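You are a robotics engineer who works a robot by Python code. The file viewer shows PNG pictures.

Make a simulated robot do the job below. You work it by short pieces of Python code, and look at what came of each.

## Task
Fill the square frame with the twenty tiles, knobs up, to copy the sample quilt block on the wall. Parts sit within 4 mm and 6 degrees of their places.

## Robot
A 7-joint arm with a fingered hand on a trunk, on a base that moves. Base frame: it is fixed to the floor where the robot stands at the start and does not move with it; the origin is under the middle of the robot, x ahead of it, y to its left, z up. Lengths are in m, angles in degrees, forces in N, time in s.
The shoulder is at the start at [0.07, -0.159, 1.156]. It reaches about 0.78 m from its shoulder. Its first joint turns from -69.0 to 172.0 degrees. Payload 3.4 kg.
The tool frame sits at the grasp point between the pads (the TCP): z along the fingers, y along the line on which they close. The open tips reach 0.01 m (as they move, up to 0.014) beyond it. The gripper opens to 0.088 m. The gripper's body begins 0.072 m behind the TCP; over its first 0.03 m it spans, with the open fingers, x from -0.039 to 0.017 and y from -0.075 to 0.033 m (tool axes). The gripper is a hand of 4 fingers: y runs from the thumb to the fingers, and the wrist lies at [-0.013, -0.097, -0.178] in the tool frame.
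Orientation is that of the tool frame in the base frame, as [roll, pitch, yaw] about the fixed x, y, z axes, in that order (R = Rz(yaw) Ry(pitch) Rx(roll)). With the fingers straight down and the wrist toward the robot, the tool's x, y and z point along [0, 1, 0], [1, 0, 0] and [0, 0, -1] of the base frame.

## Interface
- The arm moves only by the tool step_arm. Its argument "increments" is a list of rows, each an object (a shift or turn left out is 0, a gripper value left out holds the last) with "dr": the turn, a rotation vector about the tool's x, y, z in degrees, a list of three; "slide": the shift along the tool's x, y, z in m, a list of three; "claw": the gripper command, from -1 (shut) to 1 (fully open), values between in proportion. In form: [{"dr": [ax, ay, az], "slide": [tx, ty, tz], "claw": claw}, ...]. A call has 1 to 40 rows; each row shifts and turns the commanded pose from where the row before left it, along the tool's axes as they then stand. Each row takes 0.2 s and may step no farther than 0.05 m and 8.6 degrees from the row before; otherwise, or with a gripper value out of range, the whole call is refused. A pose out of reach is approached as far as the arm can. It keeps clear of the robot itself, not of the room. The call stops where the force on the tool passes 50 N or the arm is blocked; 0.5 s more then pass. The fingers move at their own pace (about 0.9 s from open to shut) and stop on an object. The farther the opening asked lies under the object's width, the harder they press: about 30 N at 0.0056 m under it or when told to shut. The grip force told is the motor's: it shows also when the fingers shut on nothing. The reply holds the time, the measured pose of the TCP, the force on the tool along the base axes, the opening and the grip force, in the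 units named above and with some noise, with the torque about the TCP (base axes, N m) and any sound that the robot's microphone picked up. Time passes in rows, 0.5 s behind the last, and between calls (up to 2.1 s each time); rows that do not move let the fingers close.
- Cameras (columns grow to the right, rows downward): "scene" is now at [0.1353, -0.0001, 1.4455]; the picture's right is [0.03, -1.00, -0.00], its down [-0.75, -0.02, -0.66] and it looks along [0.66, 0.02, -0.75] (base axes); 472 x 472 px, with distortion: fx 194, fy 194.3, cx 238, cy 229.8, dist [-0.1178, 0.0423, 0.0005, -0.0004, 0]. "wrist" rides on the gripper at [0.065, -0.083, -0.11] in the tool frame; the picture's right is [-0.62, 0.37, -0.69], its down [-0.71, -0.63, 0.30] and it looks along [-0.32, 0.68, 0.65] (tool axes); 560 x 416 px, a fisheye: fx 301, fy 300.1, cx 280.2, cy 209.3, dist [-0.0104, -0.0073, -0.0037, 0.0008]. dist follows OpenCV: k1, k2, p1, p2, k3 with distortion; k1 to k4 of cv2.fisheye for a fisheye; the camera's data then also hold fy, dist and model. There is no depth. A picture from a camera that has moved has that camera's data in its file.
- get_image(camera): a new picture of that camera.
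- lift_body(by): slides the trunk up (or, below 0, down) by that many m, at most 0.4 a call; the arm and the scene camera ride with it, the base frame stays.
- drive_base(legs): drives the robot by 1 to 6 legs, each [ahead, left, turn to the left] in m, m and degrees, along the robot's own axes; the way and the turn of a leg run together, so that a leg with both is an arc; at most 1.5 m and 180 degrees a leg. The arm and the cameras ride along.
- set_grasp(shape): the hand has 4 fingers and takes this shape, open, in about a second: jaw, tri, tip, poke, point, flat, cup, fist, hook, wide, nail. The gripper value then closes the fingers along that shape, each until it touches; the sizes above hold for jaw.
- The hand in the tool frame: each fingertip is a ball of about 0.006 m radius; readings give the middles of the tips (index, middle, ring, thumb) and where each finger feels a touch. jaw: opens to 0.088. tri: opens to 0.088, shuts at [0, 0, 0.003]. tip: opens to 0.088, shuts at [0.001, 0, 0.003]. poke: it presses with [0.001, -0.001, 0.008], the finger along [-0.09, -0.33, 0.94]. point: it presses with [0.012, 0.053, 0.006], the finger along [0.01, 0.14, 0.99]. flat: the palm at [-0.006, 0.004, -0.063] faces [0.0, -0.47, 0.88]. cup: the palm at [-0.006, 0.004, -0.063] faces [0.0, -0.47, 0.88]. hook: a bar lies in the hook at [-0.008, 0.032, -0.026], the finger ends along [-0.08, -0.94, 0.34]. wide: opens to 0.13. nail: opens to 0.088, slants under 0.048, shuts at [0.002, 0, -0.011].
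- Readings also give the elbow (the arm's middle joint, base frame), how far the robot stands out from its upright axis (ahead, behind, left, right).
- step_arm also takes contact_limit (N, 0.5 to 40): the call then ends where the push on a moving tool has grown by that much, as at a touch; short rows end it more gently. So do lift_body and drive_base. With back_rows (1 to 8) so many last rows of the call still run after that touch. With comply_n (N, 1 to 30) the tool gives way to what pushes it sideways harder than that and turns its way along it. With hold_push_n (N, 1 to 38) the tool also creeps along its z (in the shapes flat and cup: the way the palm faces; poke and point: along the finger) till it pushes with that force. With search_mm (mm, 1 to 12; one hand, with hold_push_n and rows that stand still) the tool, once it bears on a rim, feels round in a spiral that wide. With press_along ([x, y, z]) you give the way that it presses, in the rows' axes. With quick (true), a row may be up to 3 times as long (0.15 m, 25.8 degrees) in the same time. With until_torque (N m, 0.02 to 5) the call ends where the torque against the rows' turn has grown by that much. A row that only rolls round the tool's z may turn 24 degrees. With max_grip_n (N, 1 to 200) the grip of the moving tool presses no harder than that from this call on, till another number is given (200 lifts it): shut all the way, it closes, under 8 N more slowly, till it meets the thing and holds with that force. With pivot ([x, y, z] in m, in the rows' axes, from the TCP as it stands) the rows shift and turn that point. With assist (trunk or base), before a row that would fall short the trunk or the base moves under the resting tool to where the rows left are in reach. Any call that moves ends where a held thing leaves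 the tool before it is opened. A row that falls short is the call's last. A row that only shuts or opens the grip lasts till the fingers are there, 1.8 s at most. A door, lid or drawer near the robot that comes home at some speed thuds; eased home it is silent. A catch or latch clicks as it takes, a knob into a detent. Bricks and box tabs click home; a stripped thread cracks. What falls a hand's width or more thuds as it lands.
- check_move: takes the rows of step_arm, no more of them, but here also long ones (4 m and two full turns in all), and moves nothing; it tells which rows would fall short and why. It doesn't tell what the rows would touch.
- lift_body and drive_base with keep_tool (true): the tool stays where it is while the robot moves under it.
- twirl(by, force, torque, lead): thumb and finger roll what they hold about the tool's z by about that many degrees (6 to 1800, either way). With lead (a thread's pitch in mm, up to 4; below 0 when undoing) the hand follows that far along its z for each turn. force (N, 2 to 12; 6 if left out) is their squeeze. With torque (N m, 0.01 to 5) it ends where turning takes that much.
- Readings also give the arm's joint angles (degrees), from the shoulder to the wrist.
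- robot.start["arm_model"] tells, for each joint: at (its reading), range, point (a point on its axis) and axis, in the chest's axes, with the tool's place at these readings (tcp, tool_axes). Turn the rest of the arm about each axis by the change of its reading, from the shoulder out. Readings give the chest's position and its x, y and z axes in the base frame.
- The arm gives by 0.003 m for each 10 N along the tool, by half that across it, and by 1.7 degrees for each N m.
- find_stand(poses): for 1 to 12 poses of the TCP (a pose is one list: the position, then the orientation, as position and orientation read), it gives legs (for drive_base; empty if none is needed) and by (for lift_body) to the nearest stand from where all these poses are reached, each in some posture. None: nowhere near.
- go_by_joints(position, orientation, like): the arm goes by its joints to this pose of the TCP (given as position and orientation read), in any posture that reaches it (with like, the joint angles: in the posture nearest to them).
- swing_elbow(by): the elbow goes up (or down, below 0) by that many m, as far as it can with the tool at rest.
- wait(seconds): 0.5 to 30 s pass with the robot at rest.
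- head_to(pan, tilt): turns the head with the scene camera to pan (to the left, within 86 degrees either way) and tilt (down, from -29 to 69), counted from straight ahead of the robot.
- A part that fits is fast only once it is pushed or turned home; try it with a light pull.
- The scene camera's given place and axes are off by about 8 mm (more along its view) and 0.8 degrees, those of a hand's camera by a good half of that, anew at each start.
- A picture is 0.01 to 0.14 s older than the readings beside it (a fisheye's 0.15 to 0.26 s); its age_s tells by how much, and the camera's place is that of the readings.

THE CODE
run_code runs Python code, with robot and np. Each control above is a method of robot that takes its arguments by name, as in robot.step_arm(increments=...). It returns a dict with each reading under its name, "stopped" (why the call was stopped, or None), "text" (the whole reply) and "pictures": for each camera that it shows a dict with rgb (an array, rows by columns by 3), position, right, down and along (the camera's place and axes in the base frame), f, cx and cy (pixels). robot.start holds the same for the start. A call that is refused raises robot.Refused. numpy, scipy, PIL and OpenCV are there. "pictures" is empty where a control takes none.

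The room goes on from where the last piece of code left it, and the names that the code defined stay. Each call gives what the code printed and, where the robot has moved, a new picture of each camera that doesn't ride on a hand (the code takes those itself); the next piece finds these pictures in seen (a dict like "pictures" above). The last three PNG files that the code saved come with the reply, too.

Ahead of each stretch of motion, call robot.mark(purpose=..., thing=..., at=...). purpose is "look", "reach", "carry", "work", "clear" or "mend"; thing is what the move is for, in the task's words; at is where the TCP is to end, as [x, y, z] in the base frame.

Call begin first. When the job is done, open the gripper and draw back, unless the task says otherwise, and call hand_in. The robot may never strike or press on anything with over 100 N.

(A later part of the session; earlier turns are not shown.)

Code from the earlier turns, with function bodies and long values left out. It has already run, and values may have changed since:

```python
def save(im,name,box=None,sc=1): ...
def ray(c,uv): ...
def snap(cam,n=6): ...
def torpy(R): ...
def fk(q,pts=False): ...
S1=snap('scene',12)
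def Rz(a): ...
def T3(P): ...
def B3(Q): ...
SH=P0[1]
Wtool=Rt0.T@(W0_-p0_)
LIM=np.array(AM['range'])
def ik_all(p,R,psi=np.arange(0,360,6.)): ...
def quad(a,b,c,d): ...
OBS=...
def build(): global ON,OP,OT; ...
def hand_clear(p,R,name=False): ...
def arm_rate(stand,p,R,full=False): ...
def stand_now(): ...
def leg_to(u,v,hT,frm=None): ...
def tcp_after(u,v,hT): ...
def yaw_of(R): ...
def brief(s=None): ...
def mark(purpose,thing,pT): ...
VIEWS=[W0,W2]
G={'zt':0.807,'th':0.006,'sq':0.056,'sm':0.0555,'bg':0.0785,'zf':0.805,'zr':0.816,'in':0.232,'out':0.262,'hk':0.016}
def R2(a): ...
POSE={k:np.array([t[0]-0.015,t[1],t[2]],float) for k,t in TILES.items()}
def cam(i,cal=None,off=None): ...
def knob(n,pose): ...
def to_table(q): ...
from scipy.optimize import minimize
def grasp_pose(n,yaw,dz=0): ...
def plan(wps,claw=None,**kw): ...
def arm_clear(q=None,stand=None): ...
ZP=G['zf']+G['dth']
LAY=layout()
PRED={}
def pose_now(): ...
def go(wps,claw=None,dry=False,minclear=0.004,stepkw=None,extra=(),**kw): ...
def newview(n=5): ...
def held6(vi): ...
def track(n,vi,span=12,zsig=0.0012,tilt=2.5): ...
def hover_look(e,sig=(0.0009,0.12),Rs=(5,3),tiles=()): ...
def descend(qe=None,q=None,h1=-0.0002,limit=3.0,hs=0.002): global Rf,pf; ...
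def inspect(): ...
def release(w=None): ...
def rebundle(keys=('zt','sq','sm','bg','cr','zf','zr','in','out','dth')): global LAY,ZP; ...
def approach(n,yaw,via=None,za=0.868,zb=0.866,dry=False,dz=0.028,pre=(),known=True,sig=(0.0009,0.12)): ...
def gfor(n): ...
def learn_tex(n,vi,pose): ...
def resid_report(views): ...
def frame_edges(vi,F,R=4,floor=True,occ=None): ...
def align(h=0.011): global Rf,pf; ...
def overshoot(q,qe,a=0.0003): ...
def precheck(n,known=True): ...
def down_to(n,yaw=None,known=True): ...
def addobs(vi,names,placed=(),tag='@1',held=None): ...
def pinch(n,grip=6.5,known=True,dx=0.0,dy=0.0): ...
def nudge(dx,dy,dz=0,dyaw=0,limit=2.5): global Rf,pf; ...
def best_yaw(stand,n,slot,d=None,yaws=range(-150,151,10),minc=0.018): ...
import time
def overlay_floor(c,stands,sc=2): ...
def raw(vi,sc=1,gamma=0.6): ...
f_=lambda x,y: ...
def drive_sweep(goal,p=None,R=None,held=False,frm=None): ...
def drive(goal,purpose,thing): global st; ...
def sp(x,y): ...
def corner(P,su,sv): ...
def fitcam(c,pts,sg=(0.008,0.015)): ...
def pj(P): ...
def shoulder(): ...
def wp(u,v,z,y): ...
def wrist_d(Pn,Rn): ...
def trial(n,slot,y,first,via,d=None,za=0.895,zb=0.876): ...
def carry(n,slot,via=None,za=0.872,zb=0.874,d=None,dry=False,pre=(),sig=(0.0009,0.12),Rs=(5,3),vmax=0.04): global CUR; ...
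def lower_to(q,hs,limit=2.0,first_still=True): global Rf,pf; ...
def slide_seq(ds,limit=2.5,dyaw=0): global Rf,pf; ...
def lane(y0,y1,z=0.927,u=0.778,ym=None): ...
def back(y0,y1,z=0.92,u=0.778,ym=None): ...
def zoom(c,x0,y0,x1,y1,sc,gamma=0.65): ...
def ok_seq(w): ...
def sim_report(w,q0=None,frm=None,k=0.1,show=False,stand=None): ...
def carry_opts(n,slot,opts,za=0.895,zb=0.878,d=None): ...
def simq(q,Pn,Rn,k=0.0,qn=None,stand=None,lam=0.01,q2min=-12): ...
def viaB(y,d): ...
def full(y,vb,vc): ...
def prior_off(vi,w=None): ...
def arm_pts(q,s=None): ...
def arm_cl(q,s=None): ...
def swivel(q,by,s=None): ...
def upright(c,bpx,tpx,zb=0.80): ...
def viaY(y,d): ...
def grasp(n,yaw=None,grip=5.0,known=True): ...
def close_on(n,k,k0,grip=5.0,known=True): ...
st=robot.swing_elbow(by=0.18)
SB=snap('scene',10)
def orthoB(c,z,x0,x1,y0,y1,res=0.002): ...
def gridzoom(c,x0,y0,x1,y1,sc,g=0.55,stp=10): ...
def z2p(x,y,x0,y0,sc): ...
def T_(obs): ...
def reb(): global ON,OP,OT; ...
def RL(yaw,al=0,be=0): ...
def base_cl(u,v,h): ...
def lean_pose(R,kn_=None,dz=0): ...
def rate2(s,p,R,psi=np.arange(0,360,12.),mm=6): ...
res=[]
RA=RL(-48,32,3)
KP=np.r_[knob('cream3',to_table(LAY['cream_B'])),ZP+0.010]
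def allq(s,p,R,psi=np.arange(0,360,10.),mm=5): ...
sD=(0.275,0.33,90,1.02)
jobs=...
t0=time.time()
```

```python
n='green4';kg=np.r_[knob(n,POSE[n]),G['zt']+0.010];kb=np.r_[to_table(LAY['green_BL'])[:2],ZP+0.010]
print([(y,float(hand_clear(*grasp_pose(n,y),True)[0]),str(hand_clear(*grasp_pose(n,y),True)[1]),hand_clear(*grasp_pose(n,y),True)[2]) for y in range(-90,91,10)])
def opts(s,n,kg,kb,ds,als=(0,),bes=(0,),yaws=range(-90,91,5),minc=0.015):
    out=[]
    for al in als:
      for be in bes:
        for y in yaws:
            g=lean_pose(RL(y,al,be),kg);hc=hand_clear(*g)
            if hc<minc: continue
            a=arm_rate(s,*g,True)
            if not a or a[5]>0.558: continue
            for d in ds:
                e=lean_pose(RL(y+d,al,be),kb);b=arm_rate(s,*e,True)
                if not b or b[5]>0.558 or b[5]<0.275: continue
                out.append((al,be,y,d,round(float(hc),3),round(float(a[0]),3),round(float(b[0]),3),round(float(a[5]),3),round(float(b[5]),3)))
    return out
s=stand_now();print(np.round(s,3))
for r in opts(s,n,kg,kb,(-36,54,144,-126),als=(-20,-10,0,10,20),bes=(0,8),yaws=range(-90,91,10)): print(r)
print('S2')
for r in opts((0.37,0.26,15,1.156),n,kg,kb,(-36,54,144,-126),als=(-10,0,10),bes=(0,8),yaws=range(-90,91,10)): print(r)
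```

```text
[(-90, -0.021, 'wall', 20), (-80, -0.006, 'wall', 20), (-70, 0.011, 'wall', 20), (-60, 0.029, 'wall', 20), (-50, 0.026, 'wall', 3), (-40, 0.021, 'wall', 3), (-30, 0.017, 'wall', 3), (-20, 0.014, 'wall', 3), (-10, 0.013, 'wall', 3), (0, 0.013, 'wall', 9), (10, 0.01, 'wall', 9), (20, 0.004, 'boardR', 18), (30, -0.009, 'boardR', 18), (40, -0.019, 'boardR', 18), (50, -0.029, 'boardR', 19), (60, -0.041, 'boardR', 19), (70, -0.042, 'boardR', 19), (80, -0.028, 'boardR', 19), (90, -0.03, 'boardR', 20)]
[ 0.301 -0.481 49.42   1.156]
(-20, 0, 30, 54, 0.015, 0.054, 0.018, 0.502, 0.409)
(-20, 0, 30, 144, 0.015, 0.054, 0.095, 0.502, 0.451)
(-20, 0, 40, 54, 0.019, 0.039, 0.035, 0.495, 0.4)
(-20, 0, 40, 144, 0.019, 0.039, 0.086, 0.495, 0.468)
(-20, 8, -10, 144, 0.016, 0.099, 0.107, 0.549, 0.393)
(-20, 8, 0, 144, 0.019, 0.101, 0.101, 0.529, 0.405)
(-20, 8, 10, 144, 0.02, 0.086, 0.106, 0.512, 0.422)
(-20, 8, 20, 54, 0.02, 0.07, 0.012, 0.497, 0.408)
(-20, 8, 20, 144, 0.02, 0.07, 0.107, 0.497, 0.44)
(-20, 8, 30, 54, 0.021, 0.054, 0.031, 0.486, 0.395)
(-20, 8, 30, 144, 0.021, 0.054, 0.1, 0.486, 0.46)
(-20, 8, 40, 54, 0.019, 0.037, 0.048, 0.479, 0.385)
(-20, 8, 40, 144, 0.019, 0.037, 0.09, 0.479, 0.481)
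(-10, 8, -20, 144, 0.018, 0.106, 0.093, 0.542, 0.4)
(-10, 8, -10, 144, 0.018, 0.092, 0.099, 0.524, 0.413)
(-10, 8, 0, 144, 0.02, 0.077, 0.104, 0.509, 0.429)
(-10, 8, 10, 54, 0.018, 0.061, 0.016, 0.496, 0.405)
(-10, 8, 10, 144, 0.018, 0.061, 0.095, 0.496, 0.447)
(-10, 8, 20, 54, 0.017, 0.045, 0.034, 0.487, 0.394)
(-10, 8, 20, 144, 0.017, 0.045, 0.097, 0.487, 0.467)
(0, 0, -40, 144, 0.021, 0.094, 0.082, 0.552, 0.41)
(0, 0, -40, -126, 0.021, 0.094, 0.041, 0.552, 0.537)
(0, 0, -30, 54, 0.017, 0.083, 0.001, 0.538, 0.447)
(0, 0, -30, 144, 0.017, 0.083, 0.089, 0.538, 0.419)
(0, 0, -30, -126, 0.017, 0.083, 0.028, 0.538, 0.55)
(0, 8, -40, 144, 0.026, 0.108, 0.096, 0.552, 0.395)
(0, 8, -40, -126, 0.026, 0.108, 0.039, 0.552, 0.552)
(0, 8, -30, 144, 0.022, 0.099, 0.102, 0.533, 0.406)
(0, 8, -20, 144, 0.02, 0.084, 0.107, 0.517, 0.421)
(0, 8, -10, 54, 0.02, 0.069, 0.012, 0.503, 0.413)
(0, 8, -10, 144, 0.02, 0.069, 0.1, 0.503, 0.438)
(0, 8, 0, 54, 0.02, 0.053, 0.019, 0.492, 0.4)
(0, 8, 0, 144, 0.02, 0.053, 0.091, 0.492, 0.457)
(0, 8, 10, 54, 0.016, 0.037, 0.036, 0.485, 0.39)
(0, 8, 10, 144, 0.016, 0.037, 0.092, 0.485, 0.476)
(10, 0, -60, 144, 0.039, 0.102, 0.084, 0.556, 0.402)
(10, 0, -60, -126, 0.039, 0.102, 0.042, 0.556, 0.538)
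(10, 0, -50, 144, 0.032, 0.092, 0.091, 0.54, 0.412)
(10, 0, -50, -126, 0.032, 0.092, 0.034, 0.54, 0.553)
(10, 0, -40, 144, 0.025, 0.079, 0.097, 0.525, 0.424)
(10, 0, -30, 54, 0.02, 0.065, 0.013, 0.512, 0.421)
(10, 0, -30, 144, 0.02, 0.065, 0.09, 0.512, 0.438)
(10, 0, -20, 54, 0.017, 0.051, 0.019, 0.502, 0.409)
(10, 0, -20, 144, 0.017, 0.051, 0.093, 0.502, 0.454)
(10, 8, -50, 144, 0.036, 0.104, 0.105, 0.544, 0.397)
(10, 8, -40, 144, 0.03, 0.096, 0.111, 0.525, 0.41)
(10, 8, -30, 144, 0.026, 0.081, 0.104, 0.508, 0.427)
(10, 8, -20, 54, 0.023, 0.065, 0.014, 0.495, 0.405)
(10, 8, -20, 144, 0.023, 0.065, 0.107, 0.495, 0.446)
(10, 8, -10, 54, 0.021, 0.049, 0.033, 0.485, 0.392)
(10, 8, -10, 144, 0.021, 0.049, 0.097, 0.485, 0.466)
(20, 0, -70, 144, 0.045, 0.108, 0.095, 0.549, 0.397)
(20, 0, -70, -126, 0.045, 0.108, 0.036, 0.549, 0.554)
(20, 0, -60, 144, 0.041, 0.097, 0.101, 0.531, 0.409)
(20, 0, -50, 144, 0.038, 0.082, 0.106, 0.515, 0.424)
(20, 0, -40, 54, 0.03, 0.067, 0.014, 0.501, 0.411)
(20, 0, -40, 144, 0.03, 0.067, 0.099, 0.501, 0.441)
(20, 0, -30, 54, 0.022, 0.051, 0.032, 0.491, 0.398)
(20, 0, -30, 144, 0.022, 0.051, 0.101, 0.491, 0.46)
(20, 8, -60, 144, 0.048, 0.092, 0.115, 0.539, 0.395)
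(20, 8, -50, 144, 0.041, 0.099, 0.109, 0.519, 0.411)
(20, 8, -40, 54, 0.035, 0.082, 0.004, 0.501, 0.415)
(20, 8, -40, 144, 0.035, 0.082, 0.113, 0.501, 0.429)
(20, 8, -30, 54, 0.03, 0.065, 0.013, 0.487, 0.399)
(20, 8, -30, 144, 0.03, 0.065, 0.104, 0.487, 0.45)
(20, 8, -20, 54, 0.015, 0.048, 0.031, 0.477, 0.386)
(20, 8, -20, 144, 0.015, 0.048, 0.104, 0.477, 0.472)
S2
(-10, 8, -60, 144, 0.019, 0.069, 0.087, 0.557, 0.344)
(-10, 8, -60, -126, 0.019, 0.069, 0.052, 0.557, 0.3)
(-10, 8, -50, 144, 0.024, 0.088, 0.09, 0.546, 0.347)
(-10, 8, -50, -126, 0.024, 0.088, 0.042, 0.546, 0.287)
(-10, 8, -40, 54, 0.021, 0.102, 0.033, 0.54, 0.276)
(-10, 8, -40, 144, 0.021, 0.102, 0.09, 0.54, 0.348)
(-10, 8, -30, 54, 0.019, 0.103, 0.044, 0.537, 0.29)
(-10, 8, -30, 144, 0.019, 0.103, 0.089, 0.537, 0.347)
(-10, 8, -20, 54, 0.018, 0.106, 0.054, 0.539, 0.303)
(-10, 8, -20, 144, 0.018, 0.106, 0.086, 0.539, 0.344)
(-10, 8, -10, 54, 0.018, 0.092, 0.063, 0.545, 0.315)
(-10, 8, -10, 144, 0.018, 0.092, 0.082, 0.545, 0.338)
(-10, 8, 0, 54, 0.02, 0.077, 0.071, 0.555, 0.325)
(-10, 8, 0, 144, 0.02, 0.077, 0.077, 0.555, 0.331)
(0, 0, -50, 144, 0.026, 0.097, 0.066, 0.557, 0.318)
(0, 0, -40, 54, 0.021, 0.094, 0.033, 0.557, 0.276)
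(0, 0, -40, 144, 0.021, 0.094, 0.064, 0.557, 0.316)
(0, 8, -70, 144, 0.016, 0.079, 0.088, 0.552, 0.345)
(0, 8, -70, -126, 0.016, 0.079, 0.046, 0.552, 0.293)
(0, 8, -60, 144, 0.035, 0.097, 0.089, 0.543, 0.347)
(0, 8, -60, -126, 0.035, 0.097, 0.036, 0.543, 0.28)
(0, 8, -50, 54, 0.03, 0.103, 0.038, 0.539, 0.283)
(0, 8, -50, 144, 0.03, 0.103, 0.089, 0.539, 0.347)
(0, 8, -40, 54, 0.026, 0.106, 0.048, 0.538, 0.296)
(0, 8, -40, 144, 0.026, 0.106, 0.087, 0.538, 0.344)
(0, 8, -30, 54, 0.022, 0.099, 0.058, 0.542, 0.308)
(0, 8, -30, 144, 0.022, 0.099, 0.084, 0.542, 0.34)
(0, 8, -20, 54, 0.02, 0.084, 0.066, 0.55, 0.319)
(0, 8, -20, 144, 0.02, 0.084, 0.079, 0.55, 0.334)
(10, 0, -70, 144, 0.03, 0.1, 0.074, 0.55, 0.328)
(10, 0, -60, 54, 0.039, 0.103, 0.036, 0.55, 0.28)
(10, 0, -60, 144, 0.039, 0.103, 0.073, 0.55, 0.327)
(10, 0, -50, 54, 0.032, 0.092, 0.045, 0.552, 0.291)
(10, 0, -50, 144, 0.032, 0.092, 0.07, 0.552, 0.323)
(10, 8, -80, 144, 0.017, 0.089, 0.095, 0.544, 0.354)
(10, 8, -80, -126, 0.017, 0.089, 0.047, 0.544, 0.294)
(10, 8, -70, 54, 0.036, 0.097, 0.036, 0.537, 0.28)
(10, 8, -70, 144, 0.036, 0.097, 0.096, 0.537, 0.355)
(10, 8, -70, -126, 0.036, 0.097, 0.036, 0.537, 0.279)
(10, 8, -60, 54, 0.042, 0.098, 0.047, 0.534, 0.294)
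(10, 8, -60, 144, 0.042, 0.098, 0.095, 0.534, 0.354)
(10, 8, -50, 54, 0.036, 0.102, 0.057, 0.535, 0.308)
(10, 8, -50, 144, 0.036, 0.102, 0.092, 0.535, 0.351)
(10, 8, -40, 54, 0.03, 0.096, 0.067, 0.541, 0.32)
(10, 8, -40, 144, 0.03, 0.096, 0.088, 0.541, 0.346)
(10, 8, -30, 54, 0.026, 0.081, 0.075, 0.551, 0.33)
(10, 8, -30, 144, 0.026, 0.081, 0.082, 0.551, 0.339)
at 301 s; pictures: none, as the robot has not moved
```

```python
OBS['dresser']=np.vstack([quad(np.array([-0.4,0.615,0.945]),np.array([0.38,0.615,0.945]),np.array([0.38,1.05,0.945]),np.array([-0.4,1.05,0.945]))]);build();print(len(OP))
def fkT(q,s):
    p,R=fk(q);return Rz(s[2])@p+[s[0],s[1],s[3]],Rz(s[2])@R
def near_q(s,p,R,like):
    c=allq(s,p,R,psi=np.arange(0,360,3.),mm=3);return min(c,key=lambda a:np.abs(a[0]-like).sum()) if c else None
def joint_path(qa,qb,s,show=True):
    out=[]
    for t in np.linspace(0,1,11):
        q=np.array(qa)+(np.array(qb)-qa)*t;p,R=fkT(q,s);out.append((p.round(2).tolist(),float(hand_clear(p,R).round(2)),float(round(arm_cl(q,s),2))))
    if show: [print('  ',o) for o in out]
    return out
sA=stand_now();p0,R0_=pose_now()
up=[(p0+[0,0,0.05],R0_),(np.array([0.60,-0.20,1.10]),R0_)]
qU,r=sim_report(up,k=0.03);print(qU.round(),r)
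sDh=(0.275,0.33,90,1.156);print('at D',fkT(qU,sDh)[0].round(3),arm_pts(qU,sDh)[[3,5]].round(3))
for P1 in [(0.80,0.82,1.12),(0.78,0.80,1.12),(0.84,0.84,1.12)]:
  for like in [(100,15,-70,60,-125,50,-75)]:
    c=near_q(sDh,np.array(P1),RA,like);print(P1,c[0].round(),c[1].round(2),round(c[2],3),round(c[4],3))
    joint_path(qU,c[0],sDh)
    s=(0.275,0.33,90,1.02);pl=np.array(P1)-[0,0,0.136];g=lean_pose(RA);h=lean_pose(RA,dz=0.03)
    for k in (0,0.03,0.1):
        rows,Pn,Rn=plan([(h[0]+[-0.02,0.01,0.03],RA),h,g],frm=(pl,RA));Q=simq(c[0],Pn,Rn,k,stand=s)
        print('  k',k,Q[-1].round(),[round(arm_cl(q,s),3) for q in Q[::2]],min(hand_clear(p,R) for p,R in zip(Pn,Rn)).round(3))
```

```text
23301
[147.  48.  57. 131. -86. -56.  56.] rows 10 minq2 32 armclear 0.163 elbowz 1.20 hand 0.113 wrist 0.283
at D [0.319 0.738 1.1  ] [[0.624 0.523 1.32 ]
 [0.364 0.653 1.279]]
(0.8, 0.82, 1.12) [ 115.   -9.  -73.   74. -159.   54.  -76.] [0.41 0.66 1.27] 0.223 0.492
   ([0.32, 0.74, 1.1], 0.15, 0.25)
   ([0.35, 0.78, 1.04], 0.09, 0.23)
   ([0.39, 0.82, 0.98], 0.03, 0.17)
   ([0.46, 0.85, 0.93], 0.01, 0.13)
   ([0.53, 0.86, 0.9], 0.07, 0.13)
   ([0.6, 0.86, 0.89], 0.12, 0.16)
   ([0.67, 0.86, 0.89], 0.09, 0.15)
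   ([0.73, 0.85, 0.92], 0.07, 0.13)
   ([0.77, 0.84, 0.97], 0.11, 0.15)
   ([0.8, 0.83, 1.04], 0.12, 0.2)
   ([0.8, 0.82, 1.12], 0.15, 0.22)
  k 0 [  93.   26.  -66.   43. -156.   42.  -72.] [np.float64(0.1), np.float64(0.099), np.float64(0.094), np.float64(0.051), np.float64(0.041)] 0.019
  k 0.03 [  90.   25.  -72.   43. -146.   44.  -76.] [np.float64(0.099), np.float64(0.095), np.float64(0.094), np.float64(0.053), np.float64(0.042)] 0.019
  k 0.1 [  85.   24.  -81.   43. -132.   47.  -80.] [np.float64(0.096), np.float64(0.089), np.float64(0.092), np.float64(0.054), np.float64(0.043)] 0.019
(0.78, 0.8, 1.12) [ 117.  -15.  -72.   83. -158.   51.  -77.] [0.38 0.65 1.28] 0.225 0.466
   ([0.32, 0.74, 1.1], 0.15, 0.25)
   ([0.34, 0.78, 1.04], 0.08, 0.23)
   ([0.39, 0.81, 0.98], 0.02, 0.17)
   ([0.45, 0.83, 0.93], -0.0, 0.13)
   ([0.52, 0.84, 0.89], 0.05, 0.12)
   ([0.59, 0.84, 0.88], 0.11, 0.15)
   ([0.65, 0.84, 0.89], 0.08, 0.15)
   ([0.71, 0.83, 0.92], 0.05, 0.14)
   ([0.75, 0.82, 0.97], 0.1, 0.15)
   ([0.78, 0.81, 1.04], 0.1, 0.19)
   ([0.78, 0.8, 1.12], 0.14, 0.23)
  k 0 [  93.   26.  -67.   43. -155.   43.  -72.] [np.float64(0.102), np.float64(0.098), np.float64(0.096), np.float64(0.053), np.float64(0.041)] 0.02
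  k 0.03 [  90.   25.  -72.   43. -146.   44.  -76.] [np.float64(0.1), np.float64(0.095), np.float64(0.096), np.float64(0.054), np.float64(0.042)] 0.02
  k 0.1 [  86.   24.  -80.   43. -134.   46.  -80.] [np.float64(0.098), np.float64(0.089), np.float64(0.09), np.float64(0.055), np.float64(0.043)] 0.02
(0.84, 0.84, 1.12) [ 111.    1.  -76.   58. -157.   59.  -76.] [0.46 0.66 1.25] 0.219 0.528
   ([0.32, 0.74, 1.1], 0.15, 0.25)
   ([0.35, 0.79, 1.04], 0.09, 0.23)
   ([0.41, 0.84, 0.98], 0.03, 0.18)
   ([0.48, 0.87, 0.93], 0.03, 0.14)
   ([0.57, 0.88, 0.9], 0.1, 0.15)
   ([0.65, 0.88, 0.89], 0.1, 0.16)
   ([0.72, 0.87, 0.9], 0.09, 0.13)
   ([0.78, 0.87, 0.93], 0.1, 0.12)
   ([0.82, 0.86, 0.98], 0.12, 0.15)
   ([0.84, 0.85, 1.04], 0.13, 0.2)
   ([0.84, 0.84, 1.12], 0.17, 0.22)
  k 0 [  92.   25.  -69.   43. -152.   43.  -73.] [np.float64(0.099), np.float64(0.1), np.float64(0.074), np.float64(0.043), np.float64(0.041)] 0.02
  k 0.03 [  89.   24.  -74.   43. -143.   44.  -77.] [np.float64(0.098), np.float64(0.097), np.float64(0.075), np.float64(0.044), np.float64(0.042)] 0.02
  k 0.1 [  85.   24.  -83.   43. -130.   47.  -81.] [np.float64(0.097), np.float64(0.093), np.float64(0.076), np.float64(0.045), np.float64(0.043)] 0.02
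at 301 s; pictures: none, as the robot has not moved
```

```python
up=[(p0+[0,0,0.05],R0_),(np.array([0.61,-0.15,0.99]),R0_)]
qU,r=sim_report(up,k=0.03);print(qU.round(),r)
rng=np.random.default_rng(0);cand=[];t0=time.time()
def dev_line(P):
    a,b=P[0],P[-1];d=(b-a)/np.linalg.norm(b-a);t=np.clip((P-a)@d,0,np.linalg.norm(b-a));return np.linalg.norm(P-a-t[:,None]*d,axis=1).max()
RAb=Rz(-90)@RA
for it in range(9000):
    pb=np.array([rng.uniform(0.25,0.52),rng.uniform(-0.5,-0.1),rng.uniform(-0.05,0.15)])
    dR=Rz(rng.uniform(-10,130))@RL(-48-90,rng.uniform(0,35),rng.uniform(0,30))
    r=ik_all(pb,dR,np.arange(0,360,10.))
    if r is None: continue
    Q,E,W,m=r;ok=np.where((m>12)&(Q[:,5]>15)&(Q[:,4]<-30)&(Q[:,2]<-10)&(Q[:,2]>-110))[0]
    if not len(ok): continue
    i=rng.choice(ok);qT=Q[i];P=np.array([fk(qU+(qT-qU)*t)[0] for t in np.linspace(0,1,7)])
    dip=P[0,2]-P[:,2].min();dv=dev_line(P)
    if dip<0.01 and dv<0.13: cand.append((np.abs(qT-qU).sum(),dip,dv,qT,pb,dR))
    if time.time()-t0>40: break
print(it,len(cand));cand.sort(key=lambda a:a[0])
for c in cand[:25]: print(round(c[0]),round(c[1],3),round(c[2],3),c[3].round(),c[4].round(2),round(yaw_of(c[5])),c[5][:,2].round(2))
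```

```text
[ 129.   38.   51.  126. -111.  -46.   72.] rows 7 minq2 32 armclear 0.163 elbowz 1.20 hand 0.113 wrist 0.312
8999 0
at 301 s; pictures: none, as the robot has not moved
```

```python
qP=near_q(sDh,np.array([0.84,0.84,1.12]),RA,(105,5,-78,58,-145,58,-78));print(qP[0].round(),qP[1].round(2));qP=qP[0]
def segcost(qa,qb,n=9):
    P=np.array([fk(qa+(qb-qa)*t)[0] for t in np.linspace(0,1,n)]);return min(P[0,2],P[-1,2])-P[:,2].min(),dev_line(P),np.linalg.norm(np.diff(P,axis=0),axis=1).sum(),P
def costM(qM):
    d1,v1,l1,P1_=segcost(qU,qM);d2,v2,l2,P2_=segcost(qM,qP);pM=P1_[-1];uA=(P1_@Rz(sA[2]).T)[:,0].max()+sA[0]
    pen=50*(d1+d2)+30*(max(v1-0.11,0)+max(v2-0.11,0))+30*max(uA-0.84,0)+30*max(0.02-pM[2],0)+0.1*np.maximum(12-np.minimum(qM-LIM[:,0],LIM[:,1]-qM),0).sum()+30*max(0.33-pM[0],0)
    return l1+l2+0.002*(np.abs(qM-qU).sum()+np.abs(qP-qM).sum())+0.003*(np.abs(qM-qU).max()+np.abs(qP-qM).max())+pen
best=[]
for t in (0.3,0.5,0.7):
    x0=qU+(qP-qU)*t+[25,0,0,0,0,0,0];r=minimize(costM,x0,method='Nelder-Mead',options={'initial_simplex':np.vstack([x0,x0+15*np.eye(7)]),'maxfev':700});best.append((r.fun,r.x))
    print(round(r.fun,3),r.x.round(),np.round(segcost(qU,r.x)[:3],3),np.round(segcost(r.x,qP)[:3],3),fk(r.x)[0].round(2),fk(r.x)[1][:,2].round(2))
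qM=min(best,key=lambda a:a[0])[1]
joint_path(qU,qM,sA);print();joint_path(qM,qP,sDh)
```

```text
[ 108.    0.  -81.   58. -150.   60.  -79.] [0.46 0.67 1.24]
2.896 [ 158.   -0.  -20.   73. -138.   62.   72.] [0.    0.105 0.427] [0.001 0.046 0.398] [ 0.58 -0.21  0.09] [ 0.43 -0.27 -0.86]
2.941 [ 158.  -11.   -3.   78. -135.   11.   14.] [0.    0.097 0.484] [0.003 0.093 0.571] [ 0.69 -0.12  0.18] [ 0.92 -0.37  0.13]
2.701 [ 158.  -11.  -17.   72. -152.   52.  -25.] [0.    0.109 0.458] [0.    0.057 0.472] [ 0.64 -0.17  0.13] [ 0.96  0.11 -0.25]
   ([0.61, -0.15, 0.99], 0.18, 0.17)
   ([0.64, -0.12, 0.99], 0.16, 0.17)
   ([0.67, -0.1, 0.99], 0.14, 0.17)
   ([0.7, -0.08, 1.01], 0.13, 0.17)
   ([0.73, -0.07, 1.03], 0.14, 0.17)
   ([0.77, -0.06, 1.06], 0.16, 0.17)
   ([0.79, -0.06, 1.09], 0.18, 0.17)
   ([0.82, -0.06, 1.13], 0.2, 0.17)
   ([0.83, -0.07, 1.18], 0.19, 0.17)
   ([0.84, -0.08, 1.23], 0.18, 0.17)
   ([0.84, -0.11, 1.29], 0.21, 0.17)

   ([0.44, 0.97, 1.29], 0.3, 0.25)
   ([0.49, 0.97, 1.26], 0.28, 0.25)
   ([0.54, 0.97, 1.23], 0.28, 0.25)
   ([0.59, 0.97, 1.21], 0.29, 0.25)
   ([0.64, 0.96, 1.18], 0.3, 0.25)
   ([0.68, 0.94, 1.16], 0.26, 0.24)
   ([0.72, 0.92, 1.14], 0.23, 0.24)
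   ([0.76, 0.9, 1.13], 0.21, 0.24)
   ([0.79, 0.88, 1.12], 0.19, 0.23)
   ([0.82, 0.86, 1.12], 0.18, 0.22)
   ([0.84, 0.84, 1.12], 0.17, 0.21)
at 301 s; pictures: none, as the robot has not moved
```

```python
def solveM(qU,qP,xmax=0.5,zmin=-0.06,tries=5):
    def costM(qM):
        d1,v1,l1,P1_=segcost(qU,qM,7);d2,v2,l2,P2_=segcost(qM,qP,7);pM=P1_[-1];uA=(P1_@Rz(sA[2]).T)[:,0].max()+sA[0]
        pen=30*(max(d1-0.02,0)+max(d2-0.02,0))+30*(max(v1-0.14,0)+max(v2-0.14,0))+30*max(uA-0.84,0)+30*max(zmin-pM[2],0)+0.1*np.maximum(12-np.minimum(qM-LIM[:,0],LIM[:,1]-qM),0).sum()+30*max(0.33-pM[0],0)+30*max(pM[0]-xmax,0)
        return l1+l2+0.002*(np.abs(qM-qU).sum()+np.abs(qP-qM).sum())+0.003*(np.abs(qM-qU).max()+np.abs(qP-qM).max())+pen
    best=[]
    for t in np.linspace(0.2,0.9,tries):
        x0=qU+(qP-qU)*t;x0[0]=150;x0[3]=105;r=minimize(costM,x0,method='Nelder-Mead',options={'initial_simplex':np.vstack([x0,x0+15*np.eye(7)]),'maxfev':900,'adaptive':True});best.append((r.fun,r.x))
        print(round(r.fun,3),r.x.round(),np.round(segcost(qU,r.x)[:3],3),np.round(segcost(r.x,qP)[:3],3),fk(r.x)[0].round(2),fk(r.x)[1][:,2].round(2))
    return min(best,key=lambda a:a[0])[1]
qM=solveM(qU,qP)
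joint_path(qU,qM,sA);print();_=joint_path(qM,qP,sDh)
```

```text
2.41 [ 158.   -0.    5.  120. -104.  -47.   36.] [0.019 0.053 0.315] [0.02  0.082 0.357] [ 0.5  -0.28 -0.06] [ 0.1  -0.96 -0.25]
3.23 [ 165.   -7.   -5.  130. -135.  -30.   54.] [0.021 0.054 0.323] [0.02  0.045 0.311] [ 0.5  -0.28 -0.05] [ 0.38 -0.9  -0.21]
2.767 [ 159.  -11.  -20.  102. -150.   75.  -48.] [0.022 0.062 0.264] [0.021 0.039 0.416] [ 0.45 -0.17 -0.06] [ 0.47  0.4  -0.79]
2.435 [ 158.   -6.  -19.  100. -150.   61.  -12.] [0.02  0.071 0.295] [0.021 0.036 0.364] [ 0.5  -0.21 -0.06] [ 0.67 -0.02 -0.75]
2.462 [ 158.   -0.  -30.   92. -152.   70.  -44.] [0.02  0.099 0.391] [0.02  0.028 0.295] [ 0.5  -0.28 -0.02] [ 0.71  0.23 -0.67]
   ([0.61, -0.15, 0.99], 0.18, 0.17)
   ([0.62, -0.16, 0.98], 0.17, 0.17)
   ([0.64, -0.17, 0.97], 0.16, 0.17)
   ([0.66, -0.18, 0.97], 0.14, 0.17)
   ([0.69, -0.19, 0.97], 0.13, 0.17)
   ([0.71, -0.2, 0.98], 0.12, 0.17)
   ([0.74, -0.22, 0.99], 0.13, 0.17)
   ([0.77, -0.23, 1.01], 0.14, 0.17)
   ([0.79, -0.25, 1.03], 0.15, 0.17)
   ([0.82, -0.27, 1.06], 0.16, 0.17)
   ([0.84, -0.28, 1.1], 0.14, 0.17)

   ([0.56, 0.83, 1.1], 0.14, 0.2)
   ([0.6, 0.86, 1.09], 0.17, 0.2)
   ([0.64, 0.88, 1.08], 0.19, 0.21)
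   ([0.69, 0.9, 1.08], 0.16, 0.24)
   ([0.73, 0.91, 1.08], 0.16, 0.22)
   ([0.76, 0.91, 1.08], 0.18, 0.2)
   ([0.79, 0.91, 1.08], 0.19, 0.2)
   ([0.81, 0.9, 1.08], 0.18, 0.21)
   ([0.83, 0.88, 1.09], 0.17, 0.22)
   ([0.84, 0.86, 1.1], 0.16, 0.22)
   ([0.84, 0.84, 1.12], 0.17, 0.21)
at 301 s; pictures: none, as the robot has not moved
```

```python
def solveM(qU,qP,xmax=0.5,zmin=-0.13,tries=5):
    def costM(qM):
        d1,v1,l1,P1_=segcost(qU,qM,7);d2,v2,l2,P2_=segcost(qM,qP,7);pM=P1_[-1];uA=(P1_@Rz(sA[2]).T)[:,0].max()+sA[0]
        pen=30*(max(d1-0.025,0)+max(d2-0.025,0))+30*(max(v1-0.14,0)+max(v2-0.14,0))+30*max(uA-0.86,0)+30*max(zmin-pM[2],0)+0.1*np.maximum(12-np.minimum(qM-LIM[:,0],LIM[:,1]-qM),0).sum()+30*max(0.33-pM[0],0)+30*max(pM[0]-xmax,0)+0.1*max(qM[0]-150,0)+0.1*max(6-qM[1],0)+0.03*max(30-qM[5],0)
        return l1+l2+0.002*(np.abs(qM-qU).sum()+np.abs(qP-qM).sum())+0.003*(np.abs(qM-qU).max()+np.abs(qP-qM).max())+pen
    best=[]
    for t in np.linspace(0.4,0.9,tries):
        x0=qU+(qP-qU)*t;x0[0]=148;x0[3]=100;r=minimize(costM,x0,method='Nelder-Mead',options={'initial_simplex':np.vstack([x0,x0+15*np.eye(7)]),'maxfev':900,'adaptive':True});best.append((r.fun,r.x))
        print(round(r.fun,3),r.x.round(),np.round(segcost(qU,r.x)[:3],3),np.round(segcost(r.x,qP)[:3],3),fk(r.x)[0].round(2),fk(r.x)[1][:,2].round(2))
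    return min(best,key=lambda a:a[0])[1]
qM=solveM(qU,qP)
joint_path(qU,qM,sA);print();_=joint_path(qM,qP,sDh)
```

```text
2.675 [ 150.    6.  -11.  100. -142.   50.   82.] [0.025 0.057 0.225] [0.027 0.075 0.444] [ 0.48 -0.18 -0.13] [-0.11 -0.12 -0.99]
2.395 [ 150.    6.  -14.   97. -150.   61.  -11.] [0.024 0.068 0.257] [0.024 0.069 0.412] [ 0.5  -0.2  -0.12] [ 0.58  0.13 -0.8 ]
2.39 [ 150.    8.  -15.   98. -152.   60.  -34.] [0.026 0.072 0.264] [0.025 0.072 0.41 ] [ 0.5  -0.21 -0.12] [ 0.63  0.32 -0.71]
2.385 [ 150.   14.  -17.   97. -151.   58.  -14.] [0.025 0.072 0.289] [0.026 0.079 0.391] [ 0.5  -0.24 -0.13] [ 0.63  0.13 -0.76]
2.454 [ 150.    6.  -13.  100. -152.   63.  -36.] [0.025 0.067 0.233] [0.025 0.075 0.442] [ 0.48 -0.18 -0.13] [ 0.54  0.41 -0.73]
   ([0.61, -0.15, 0.99], 0.18, 0.17)
   ([0.63, -0.14, 0.98], 0.17, 0.17)
   ([0.65, -0.13, 0.97], 0.15, 0.17)
   ([0.67, -0.13, 0.97], 0.13, 0.17)
   ([0.69, -0.13, 0.96], 0.11, 0.17)
   ([0.71, -0.14, 0.97], 0.1, 0.17)
   ([0.74, -0.15, 0.97], 0.1, 0.17)
   ([0.76, -0.17, 0.98], 0.1, 0.17)
   ([0.78, -0.19, 0.99], 0.12, 0.17)
   ([0.8, -0.22, 1.0], 0.1, 0.16)
   ([0.81, -0.26, 1.03], 0.09, 0.16)

   ([0.52, 0.83, 1.03], 0.13, 0.23)
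   ([0.57, 0.83, 1.01], 0.15, 0.21)
   ([0.62, 0.83, 1.0], 0.16, 0.2)
   ([0.67, 0.82, 1.0], 0.14, 0.19)
   ([0.71, 0.82, 1.0], 0.11, 0.19)
   ([0.75, 0.81, 1.02], 0.1, 0.19)
   ([0.79, 0.81, 1.03], 0.1, 0.2)
   ([0.81, 0.81, 1.05], 0.11, 0.21)
   ([0.83, 0.82, 1.08], 0.12, 0.22)
   ([0.84, 0.83, 1.1], 0.14, 0.22)
   ([0.84, 0.84, 1.12], 0.17, 0.21)
at 301 s; pictures: none, as the robot has not moved
```

```python
qM=np.array([150,10,-16,97,-151,59,-22.]);pM,RM=fkT(qM,sA)
up=[(p0+[0,0,0.05],R0_),(np.array([0.61,-0.15,1.0]),R0_)]
for g in [(0.24,-0.15,90)]:
    leg,out=drive_sweep(g,pM,RM);print(np.round(leg,3));[print('  ',o) for o in out[::2]]
leg,out=drive_sweep((0.255,0.19,90),*fkT(qM,(0.24,-0.15,90,1.156)),frm=(0.24,-0.15,90,1.156));print(np.round(leg,3));[print('  ',o) for o in out[::3]]
mark('clear','yellow tile',pM)
go(up,wmax=8.3)
print(np.round(segcost(np.array(st['joint angles']),qM)[:3],3),pM.round(3),torpy(Rz(13.4)@RM),B3(pM))
```

```text
[ 0.295  0.176 40.58 ]
   ([0.3, -0.48], 49, [0.8, -0.24], 0.095, 0.364)
   ([0.31, -0.42], 56, [0.78, -0.13], 0.134, 0.383)
   ([0.31, -0.37], 63, [0.74, -0.02], 0.142, 0.395)
   ([0.3, -0.31], 70, [0.69, 0.09], 0.165, 0.398)
   ([0.29, -0.25], 76, [0.62, 0.18], 0.172, 0.393)
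   ([0.27, -0.2], 83, [0.55, 0.27], 0.174, 0.38)
   ([0.24, -0.15], 90, [0.47, 0.36], 0.196, 0.36)
[ 0.34  -0.015  0.   ]
   ([0.24, -0.15], 90, [0.47, 0.36], 0.196, 0.36)
   ([0.24, -0.06], 90, [0.47, 0.44], 0.204, 0.364)
   ([0.25, 0.02], 90, [0.47, 0.53], 0.147, 0.367)
   ([0.25, 0.11], 90, [0.48, 0.61], 0.113, 0.371)
   ([0.25, 0.19], 90, [0.48, 0.7], 0.111, 0.375)
t 303.3 p [ 0.6092 -0.1495  1.0009] yaw 73.38 z [ 0.031 -0.018 -0.999] F [-0.7, 0.4, 0.0] w 0.0236 g 0.1 q [134.4, 34.8, 47.7, 125.4, -107.0, -43.3, 72.3]  
    {"joints allow a turn about the tool's z of": [160.0, -210.0]}
[0.021 0.072 0.275] [ 0.802 -0.243  1.033] [-144.5077   25.112   -41.0909] [ 0.8361 -0.051   1.0334]
at 303 s; pictures: scene
```

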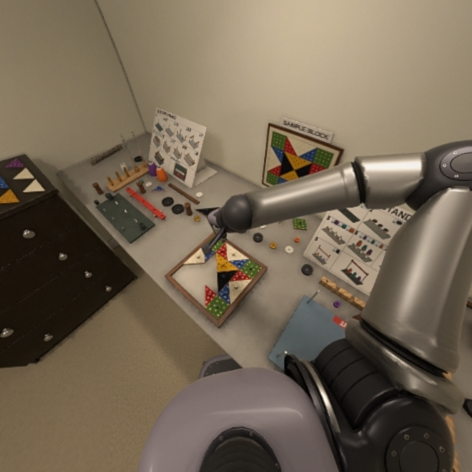

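```python
def goj(p,R,like):
    global st
    st=robot.go_by_joints(position=B3(np.array(p)).tolist(),orientation=[float(a) for a in torpy(Rz(13.4)@R)],like=[float(a) for a in like]);PRED.clear();brief();print(st['stopped'],arm_clear())
try: goj(pM,RM,qM)
except robot.Refused as e: print('refused',e)
for g in [(0.22,-0.25,90),(0.21,-0.2,90),(0.2,-0.15,90)]:
    leg,out=drive_sweep(g);print(g,np.round(leg,3),max(o[4] for o in out),min(o[3] for o in out))
```

```text
t 305.9 p [ 0.8022 -0.2436  1.0342] yaw -161.65 z [ 0.273  0.62  -0.736] F [-0.2, -0.6, -0.5] w 0.0236 g 0.0 q [149.8, 7.9, -17.5, 97.4, -148.1, 59.8, -23.9]  
None ('elbow', array([ 0.607, -0.437,  1.381]), 'fore 0.175 boardR', 'upper 0.176')
(0.22, -0.25, 90) [ 0.192  0.159 40.58 ] 0.38 0.094
(0.21, -0.2, 90) [ 0.237  0.187 40.58 ] 0.381 0.094
(0.2, -0.15, 90) [ 0.281  0.214 40.58 ] 0.381 0.094
at 306 s; pictures: scene
```

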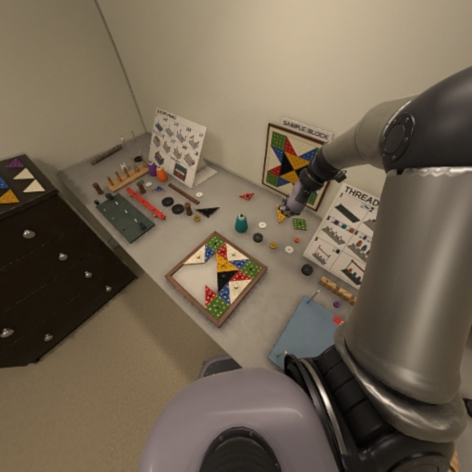

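```python
def drive_legs(goals,purpose,thing):
    global st
    frm=stand_now()[:3];legs=[]
    for g in goals: legs.append(leg_to(*g,frm=frm));frm=g
    robot.mark(purpose=purpose,thing=thing,at=tcp_after(*goals[-1]));st=robot.drive_base(legs=legs);PRED.clear();brief();print(st['stopped'],np.round(stand_now(),3),st['stands out'],[l for l in st['text'].split('\n') if l.startswith(('note','drive','leg','sound'))])
drive_legs([(0.22,-0.25,90),(0.25,0.19,90)],'reach','cream tile')
SD0=snap('scene',10);save(gridzoom(SD0,0,100,472,472,2,0.55,20),'a.png')
```

```text
t 310.6 p [0.4663 0.7    1.0345] yaw -120.35 z [-0.204  0.646 -0.736] F [0.9, 0.4, 0.0] w 0.0236 g 0.0 q [149.9, 7.8, -17.5, 97.5, -148.1, 59.7, -23.7]  
None [ 0.247  0.191 90.581  1.156] [0.527, 0.255, 0.266, 0.372] []
at 311 s; pictures: scene, a.png
```

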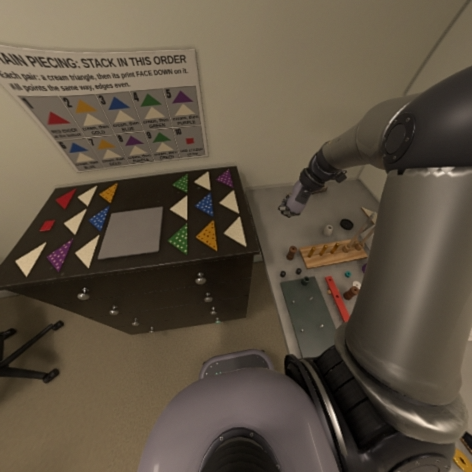

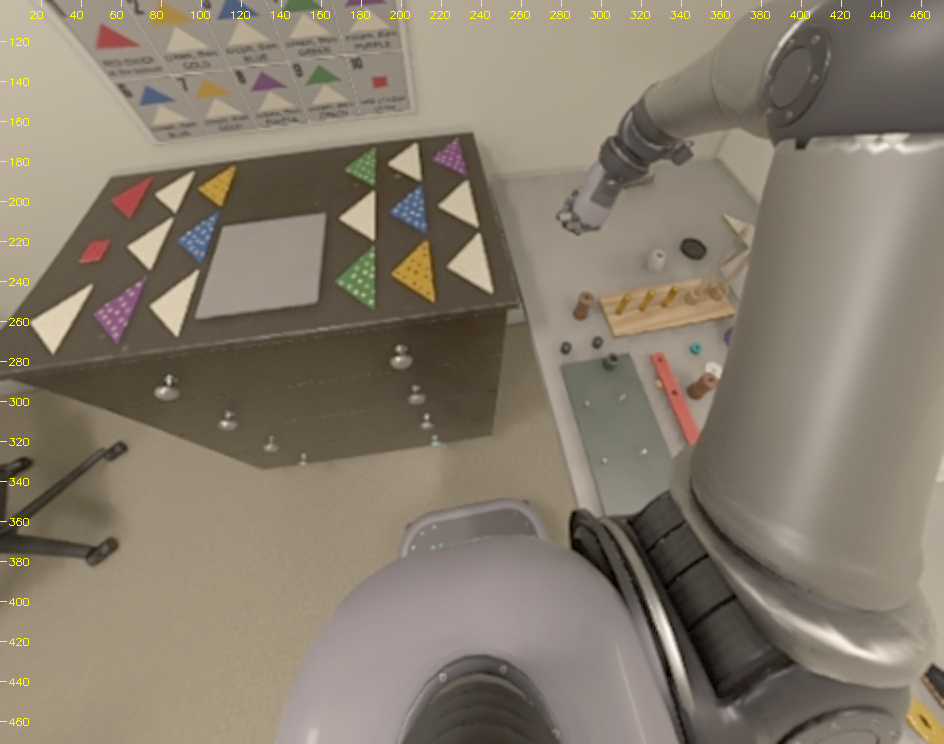

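```python
save(gridzoom(SD0,180,240,320,390,7,0.45,10),'a.png');save(gridzoom(SD0,290,170,400,300,8,0.7,10),'b.png')
vi=newview();print(vi);save(zoom(VIEWS[vi],0,0,560,416,2,0.7),'c.png')
```

```text
114
at 311 s; pictures: a.png, b.png, c.png
```

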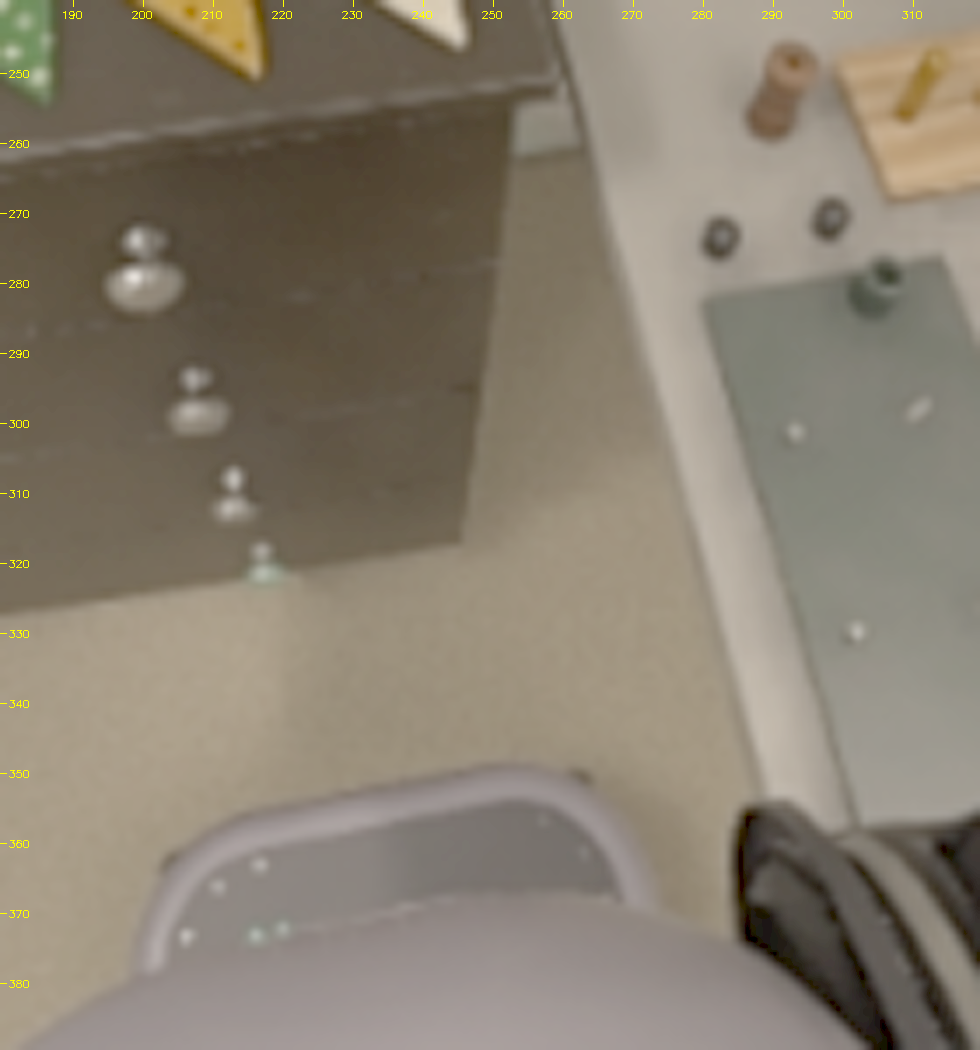

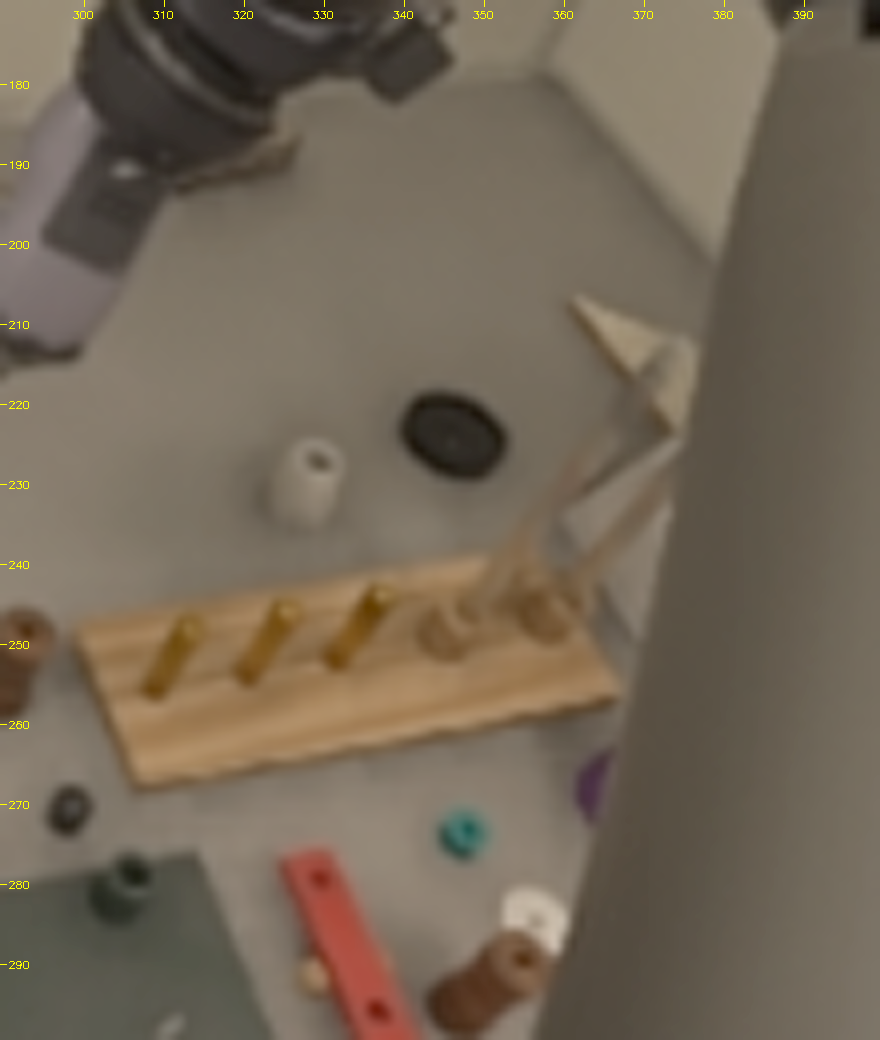

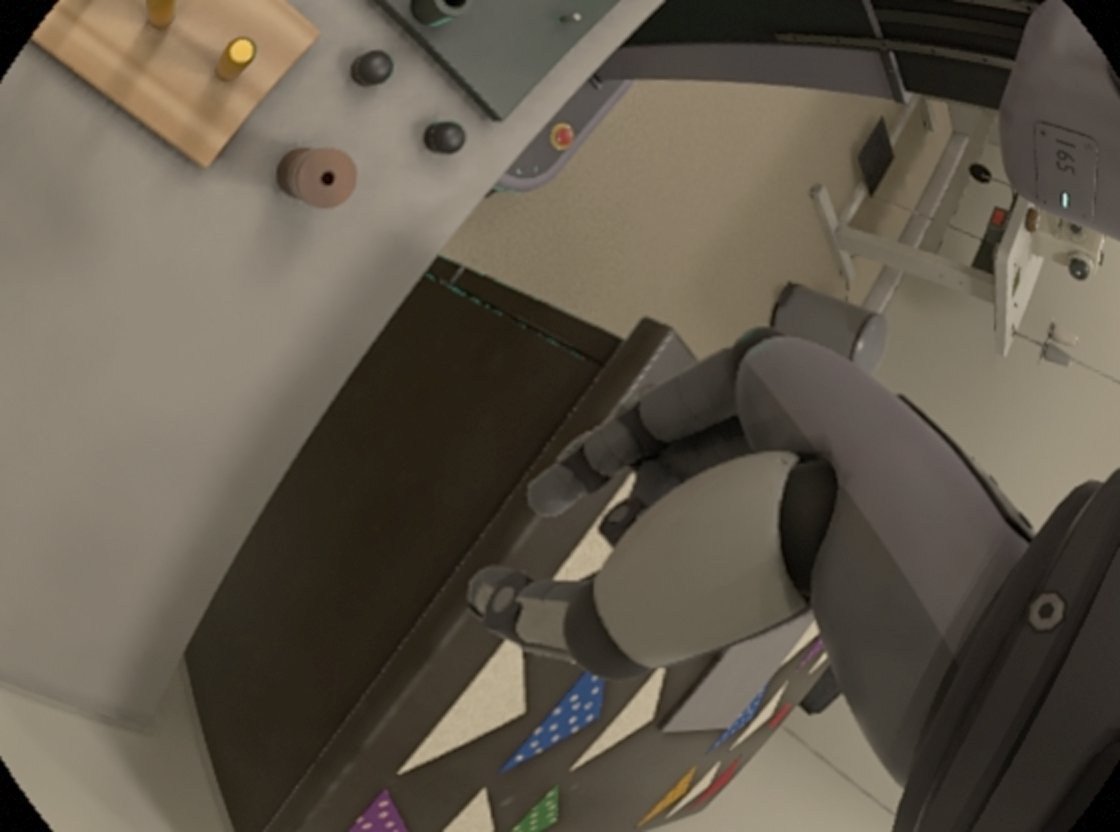

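```python
cw_=cam(vi);s=stand_now()
def rayT(c,uv,isT):
    o=np.array(c['position']);r=ray(c,uv)
    return (o,r) if isT else (T3(o),T3(r))
def triT(rs):
    A=np.zeros((3,3));b=np.zeros(3)
    for o,r in rs: M=np.eye(3)-np.outer(r,r);A+=M;b+=M@o
    P=np.linalg.solve(A,b);return P.round(4),np.round([np.linalg.norm(np.cross(P-o,r)) for o,r in rs],4)
def atz(o_r,z): o,r=o_r;return (o+r*(z-o[2])/r[2]).round(4)
def atv(o_r,v): o,r=o_r;return (o+r*(v-o[1])/r[1]).round(4)
W_=lambda x,y: rayT(cw_,z2p(x,y,0,0,2),True);D_=lambda uv: rayT(SD0,uv,False)
print('cam',cw_['position'])
body=lambda P:(Rz(-s[2])@(np.array(P)-[s[0],s[1],0])).round(3)
o,r=W_(562,136);ob=Rz(-s[2])@(o-[s[0],s[1],0]);rb=Rz(-s[2])@r
print('estop body',triT([(ob,rb),(np.array(S1['position']),ray(S1,z2p(683,630,0,200,3)))]))
print('top corner',triT([W_(646,319),D_((258.5,250))]))
print('bottom corner',triT([W_(442,256),D_((245.5,317))]),'(edge point only)',[atv(W_(442,256),v) for v in(0.61,0.62,0.63)])
print('knob4',triT([D_((217.5,321.2)),rayT(SB,(107.8,288),False),rayT(S1,z2p(571,387,0,200,3),False)]))
print('knob3',triT([D_((213,312.2)),rayT(SB,(87.8,274),False),rayT(S1,z2p(548,341,0,200,3),False)]))
print('knob2',triT([D_((208,299)),rayT(SB,(62.5,256),False),rayT(S1,z2p(519,282,0,200,3),False)]))
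print('knob1',triT([D_((200.3,280.2)),rayT(SB,(28.5,233.5),False),rayT(S1,z2p(484,208,0,200,3),False)]))
print('foot',triT([D_((245.5,317)),rayT(SB,(136,277),False),rayT(S1,z2p(637,353,0,200,3),False)]))
for z in (0.15,0.2,0.25,0.3): print(z,'base front',body(atz(D_((232,352.5)),z)),'knob front',body(atz(D_((217.5,323)),z)))
print('table edge wrist',[atz(W_(*a),0.80) for a in [(660,3),(560,120),(442,252),(300,450),(190,645)]])
print('table edge head',[atz(D_(a),0.80) for a in [(259,240),(270,282),(288.5,353)]])
print('spool',triT([W_(328,178),D_((292.8,248.5))]),'plate corner',triT([W_(497,121),D_((280,282.3))]),'rack corner',triT([W_(204,166),D_((299,248.5))]))
for a in [(800,85),(700,80),(880,97),(800,50),(700,46),(880,55)]:
    o,r=W_(*a);ob=Rz(-s[2])@(o-[s[0],s[1],0]);rb=Rz(-s[2])@r;print(a,[(ob+rb*(x-ob[0])/rb[0]).round(3) for x in(-0.043,-0.1)])
```

```text
cam [0.5803 0.6725 1.1307]
estop body (array([0.0727, 0.1545, 0.2429]), array([0.0066, 0.0066]))
top corner (array([0.376 , 0.6139, 0.9416]), array([0.0076, 0.0076]))
bottom corner (array([0.3066, 0.564 , 0.5416]), array([0.041, 0.041])) (edge point only) [array([0.3313, 0.61  , 0.6386]), array([0.3711, 0.62  , 0.7174]), array([0.411 , 0.63  , 0.7961])]
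knob4 (array([0.1831, 0.611 , 0.1841]), array([0.0036, 0.0017, 0.0046]))
knob3 (array([0.1811, 0.6066, 0.416 ]), array([0.0044, 0.0019, 0.0046]))
knob2 (array([0.181 , 0.6058, 0.6302]), array([0.0028, 0.0022, 0.0038]))
knob1 (array([0.1794, 0.605 , 0.8264]), array([0.0022, 0.0023, 0.0036]))
foot (array([0.3649, 0.6448, 0.024 ]), array([0.0022, 0.0051, 0.0038]))
0.15 base front [0.24  0.003 0.15 ] knob front [0.419 0.066 0.15 ]
0.2 base front [0.236 0.002 0.2  ] knob front [0.408 0.063 0.2  ]
0.25 base front [0.232 0.001 0.25 ] knob front [0.397 0.06  0.25 ]
0.3 base front [0.227 0.001 0.3  ] knob front [0.386 0.057 0.3  ]
table edge wrist [array([0.4144, 0.3834, 0.8   ]), array([0.4091, 0.5115, 0.8   ]), array([0.4146, 0.6286, 0.8   ]), array([0.4168, 0.779 , 0.8   ]), array([0.4163, 0.9535, 0.8   ])]
table edge head [array([0.4168, 0.752 , 0.8   ]), array([0.4144, 0.5703, 0.8   ]), array([0.4124, 0.3461, 0.8   ])]
spool (array([0.5134, 0.6476, 0.8673]), array([0.0047, 0.0047])) plate corner (array([0.4466, 0.5539, 0.8172]), array([0.0039, 0.0039])) rack corner (array([0.5597, 0.6742, 0.8153]), array([0.0039, 0.0039]))
(800, 85) [array([-0.043,  0.109,  0.689]), array([-0.1  ,  0.158,  0.64 ])]
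(700, 80) [array([-0.043,  0.112,  0.513]), array([-0.1  ,  0.162,  0.446])]
(880, 97) [array([-0.043,  0.112,  0.803]), array([-0.1  ,  0.161,  0.767])]
(800, 50) [array([-0.043,  0.05 ,  0.713]), array([-0.1  ,  0.092,  0.668])]
(700, 46) [array([-0.043,  0.047,  0.553]), array([-0.1  ,  0.089,  0.49 ])]
(880, 55) [array([-0.043,  0.047,  0.822]), array([-0.1  ,  0.089,  0.788])]
at 311 s; pictures: none, as the robot has not moved
```

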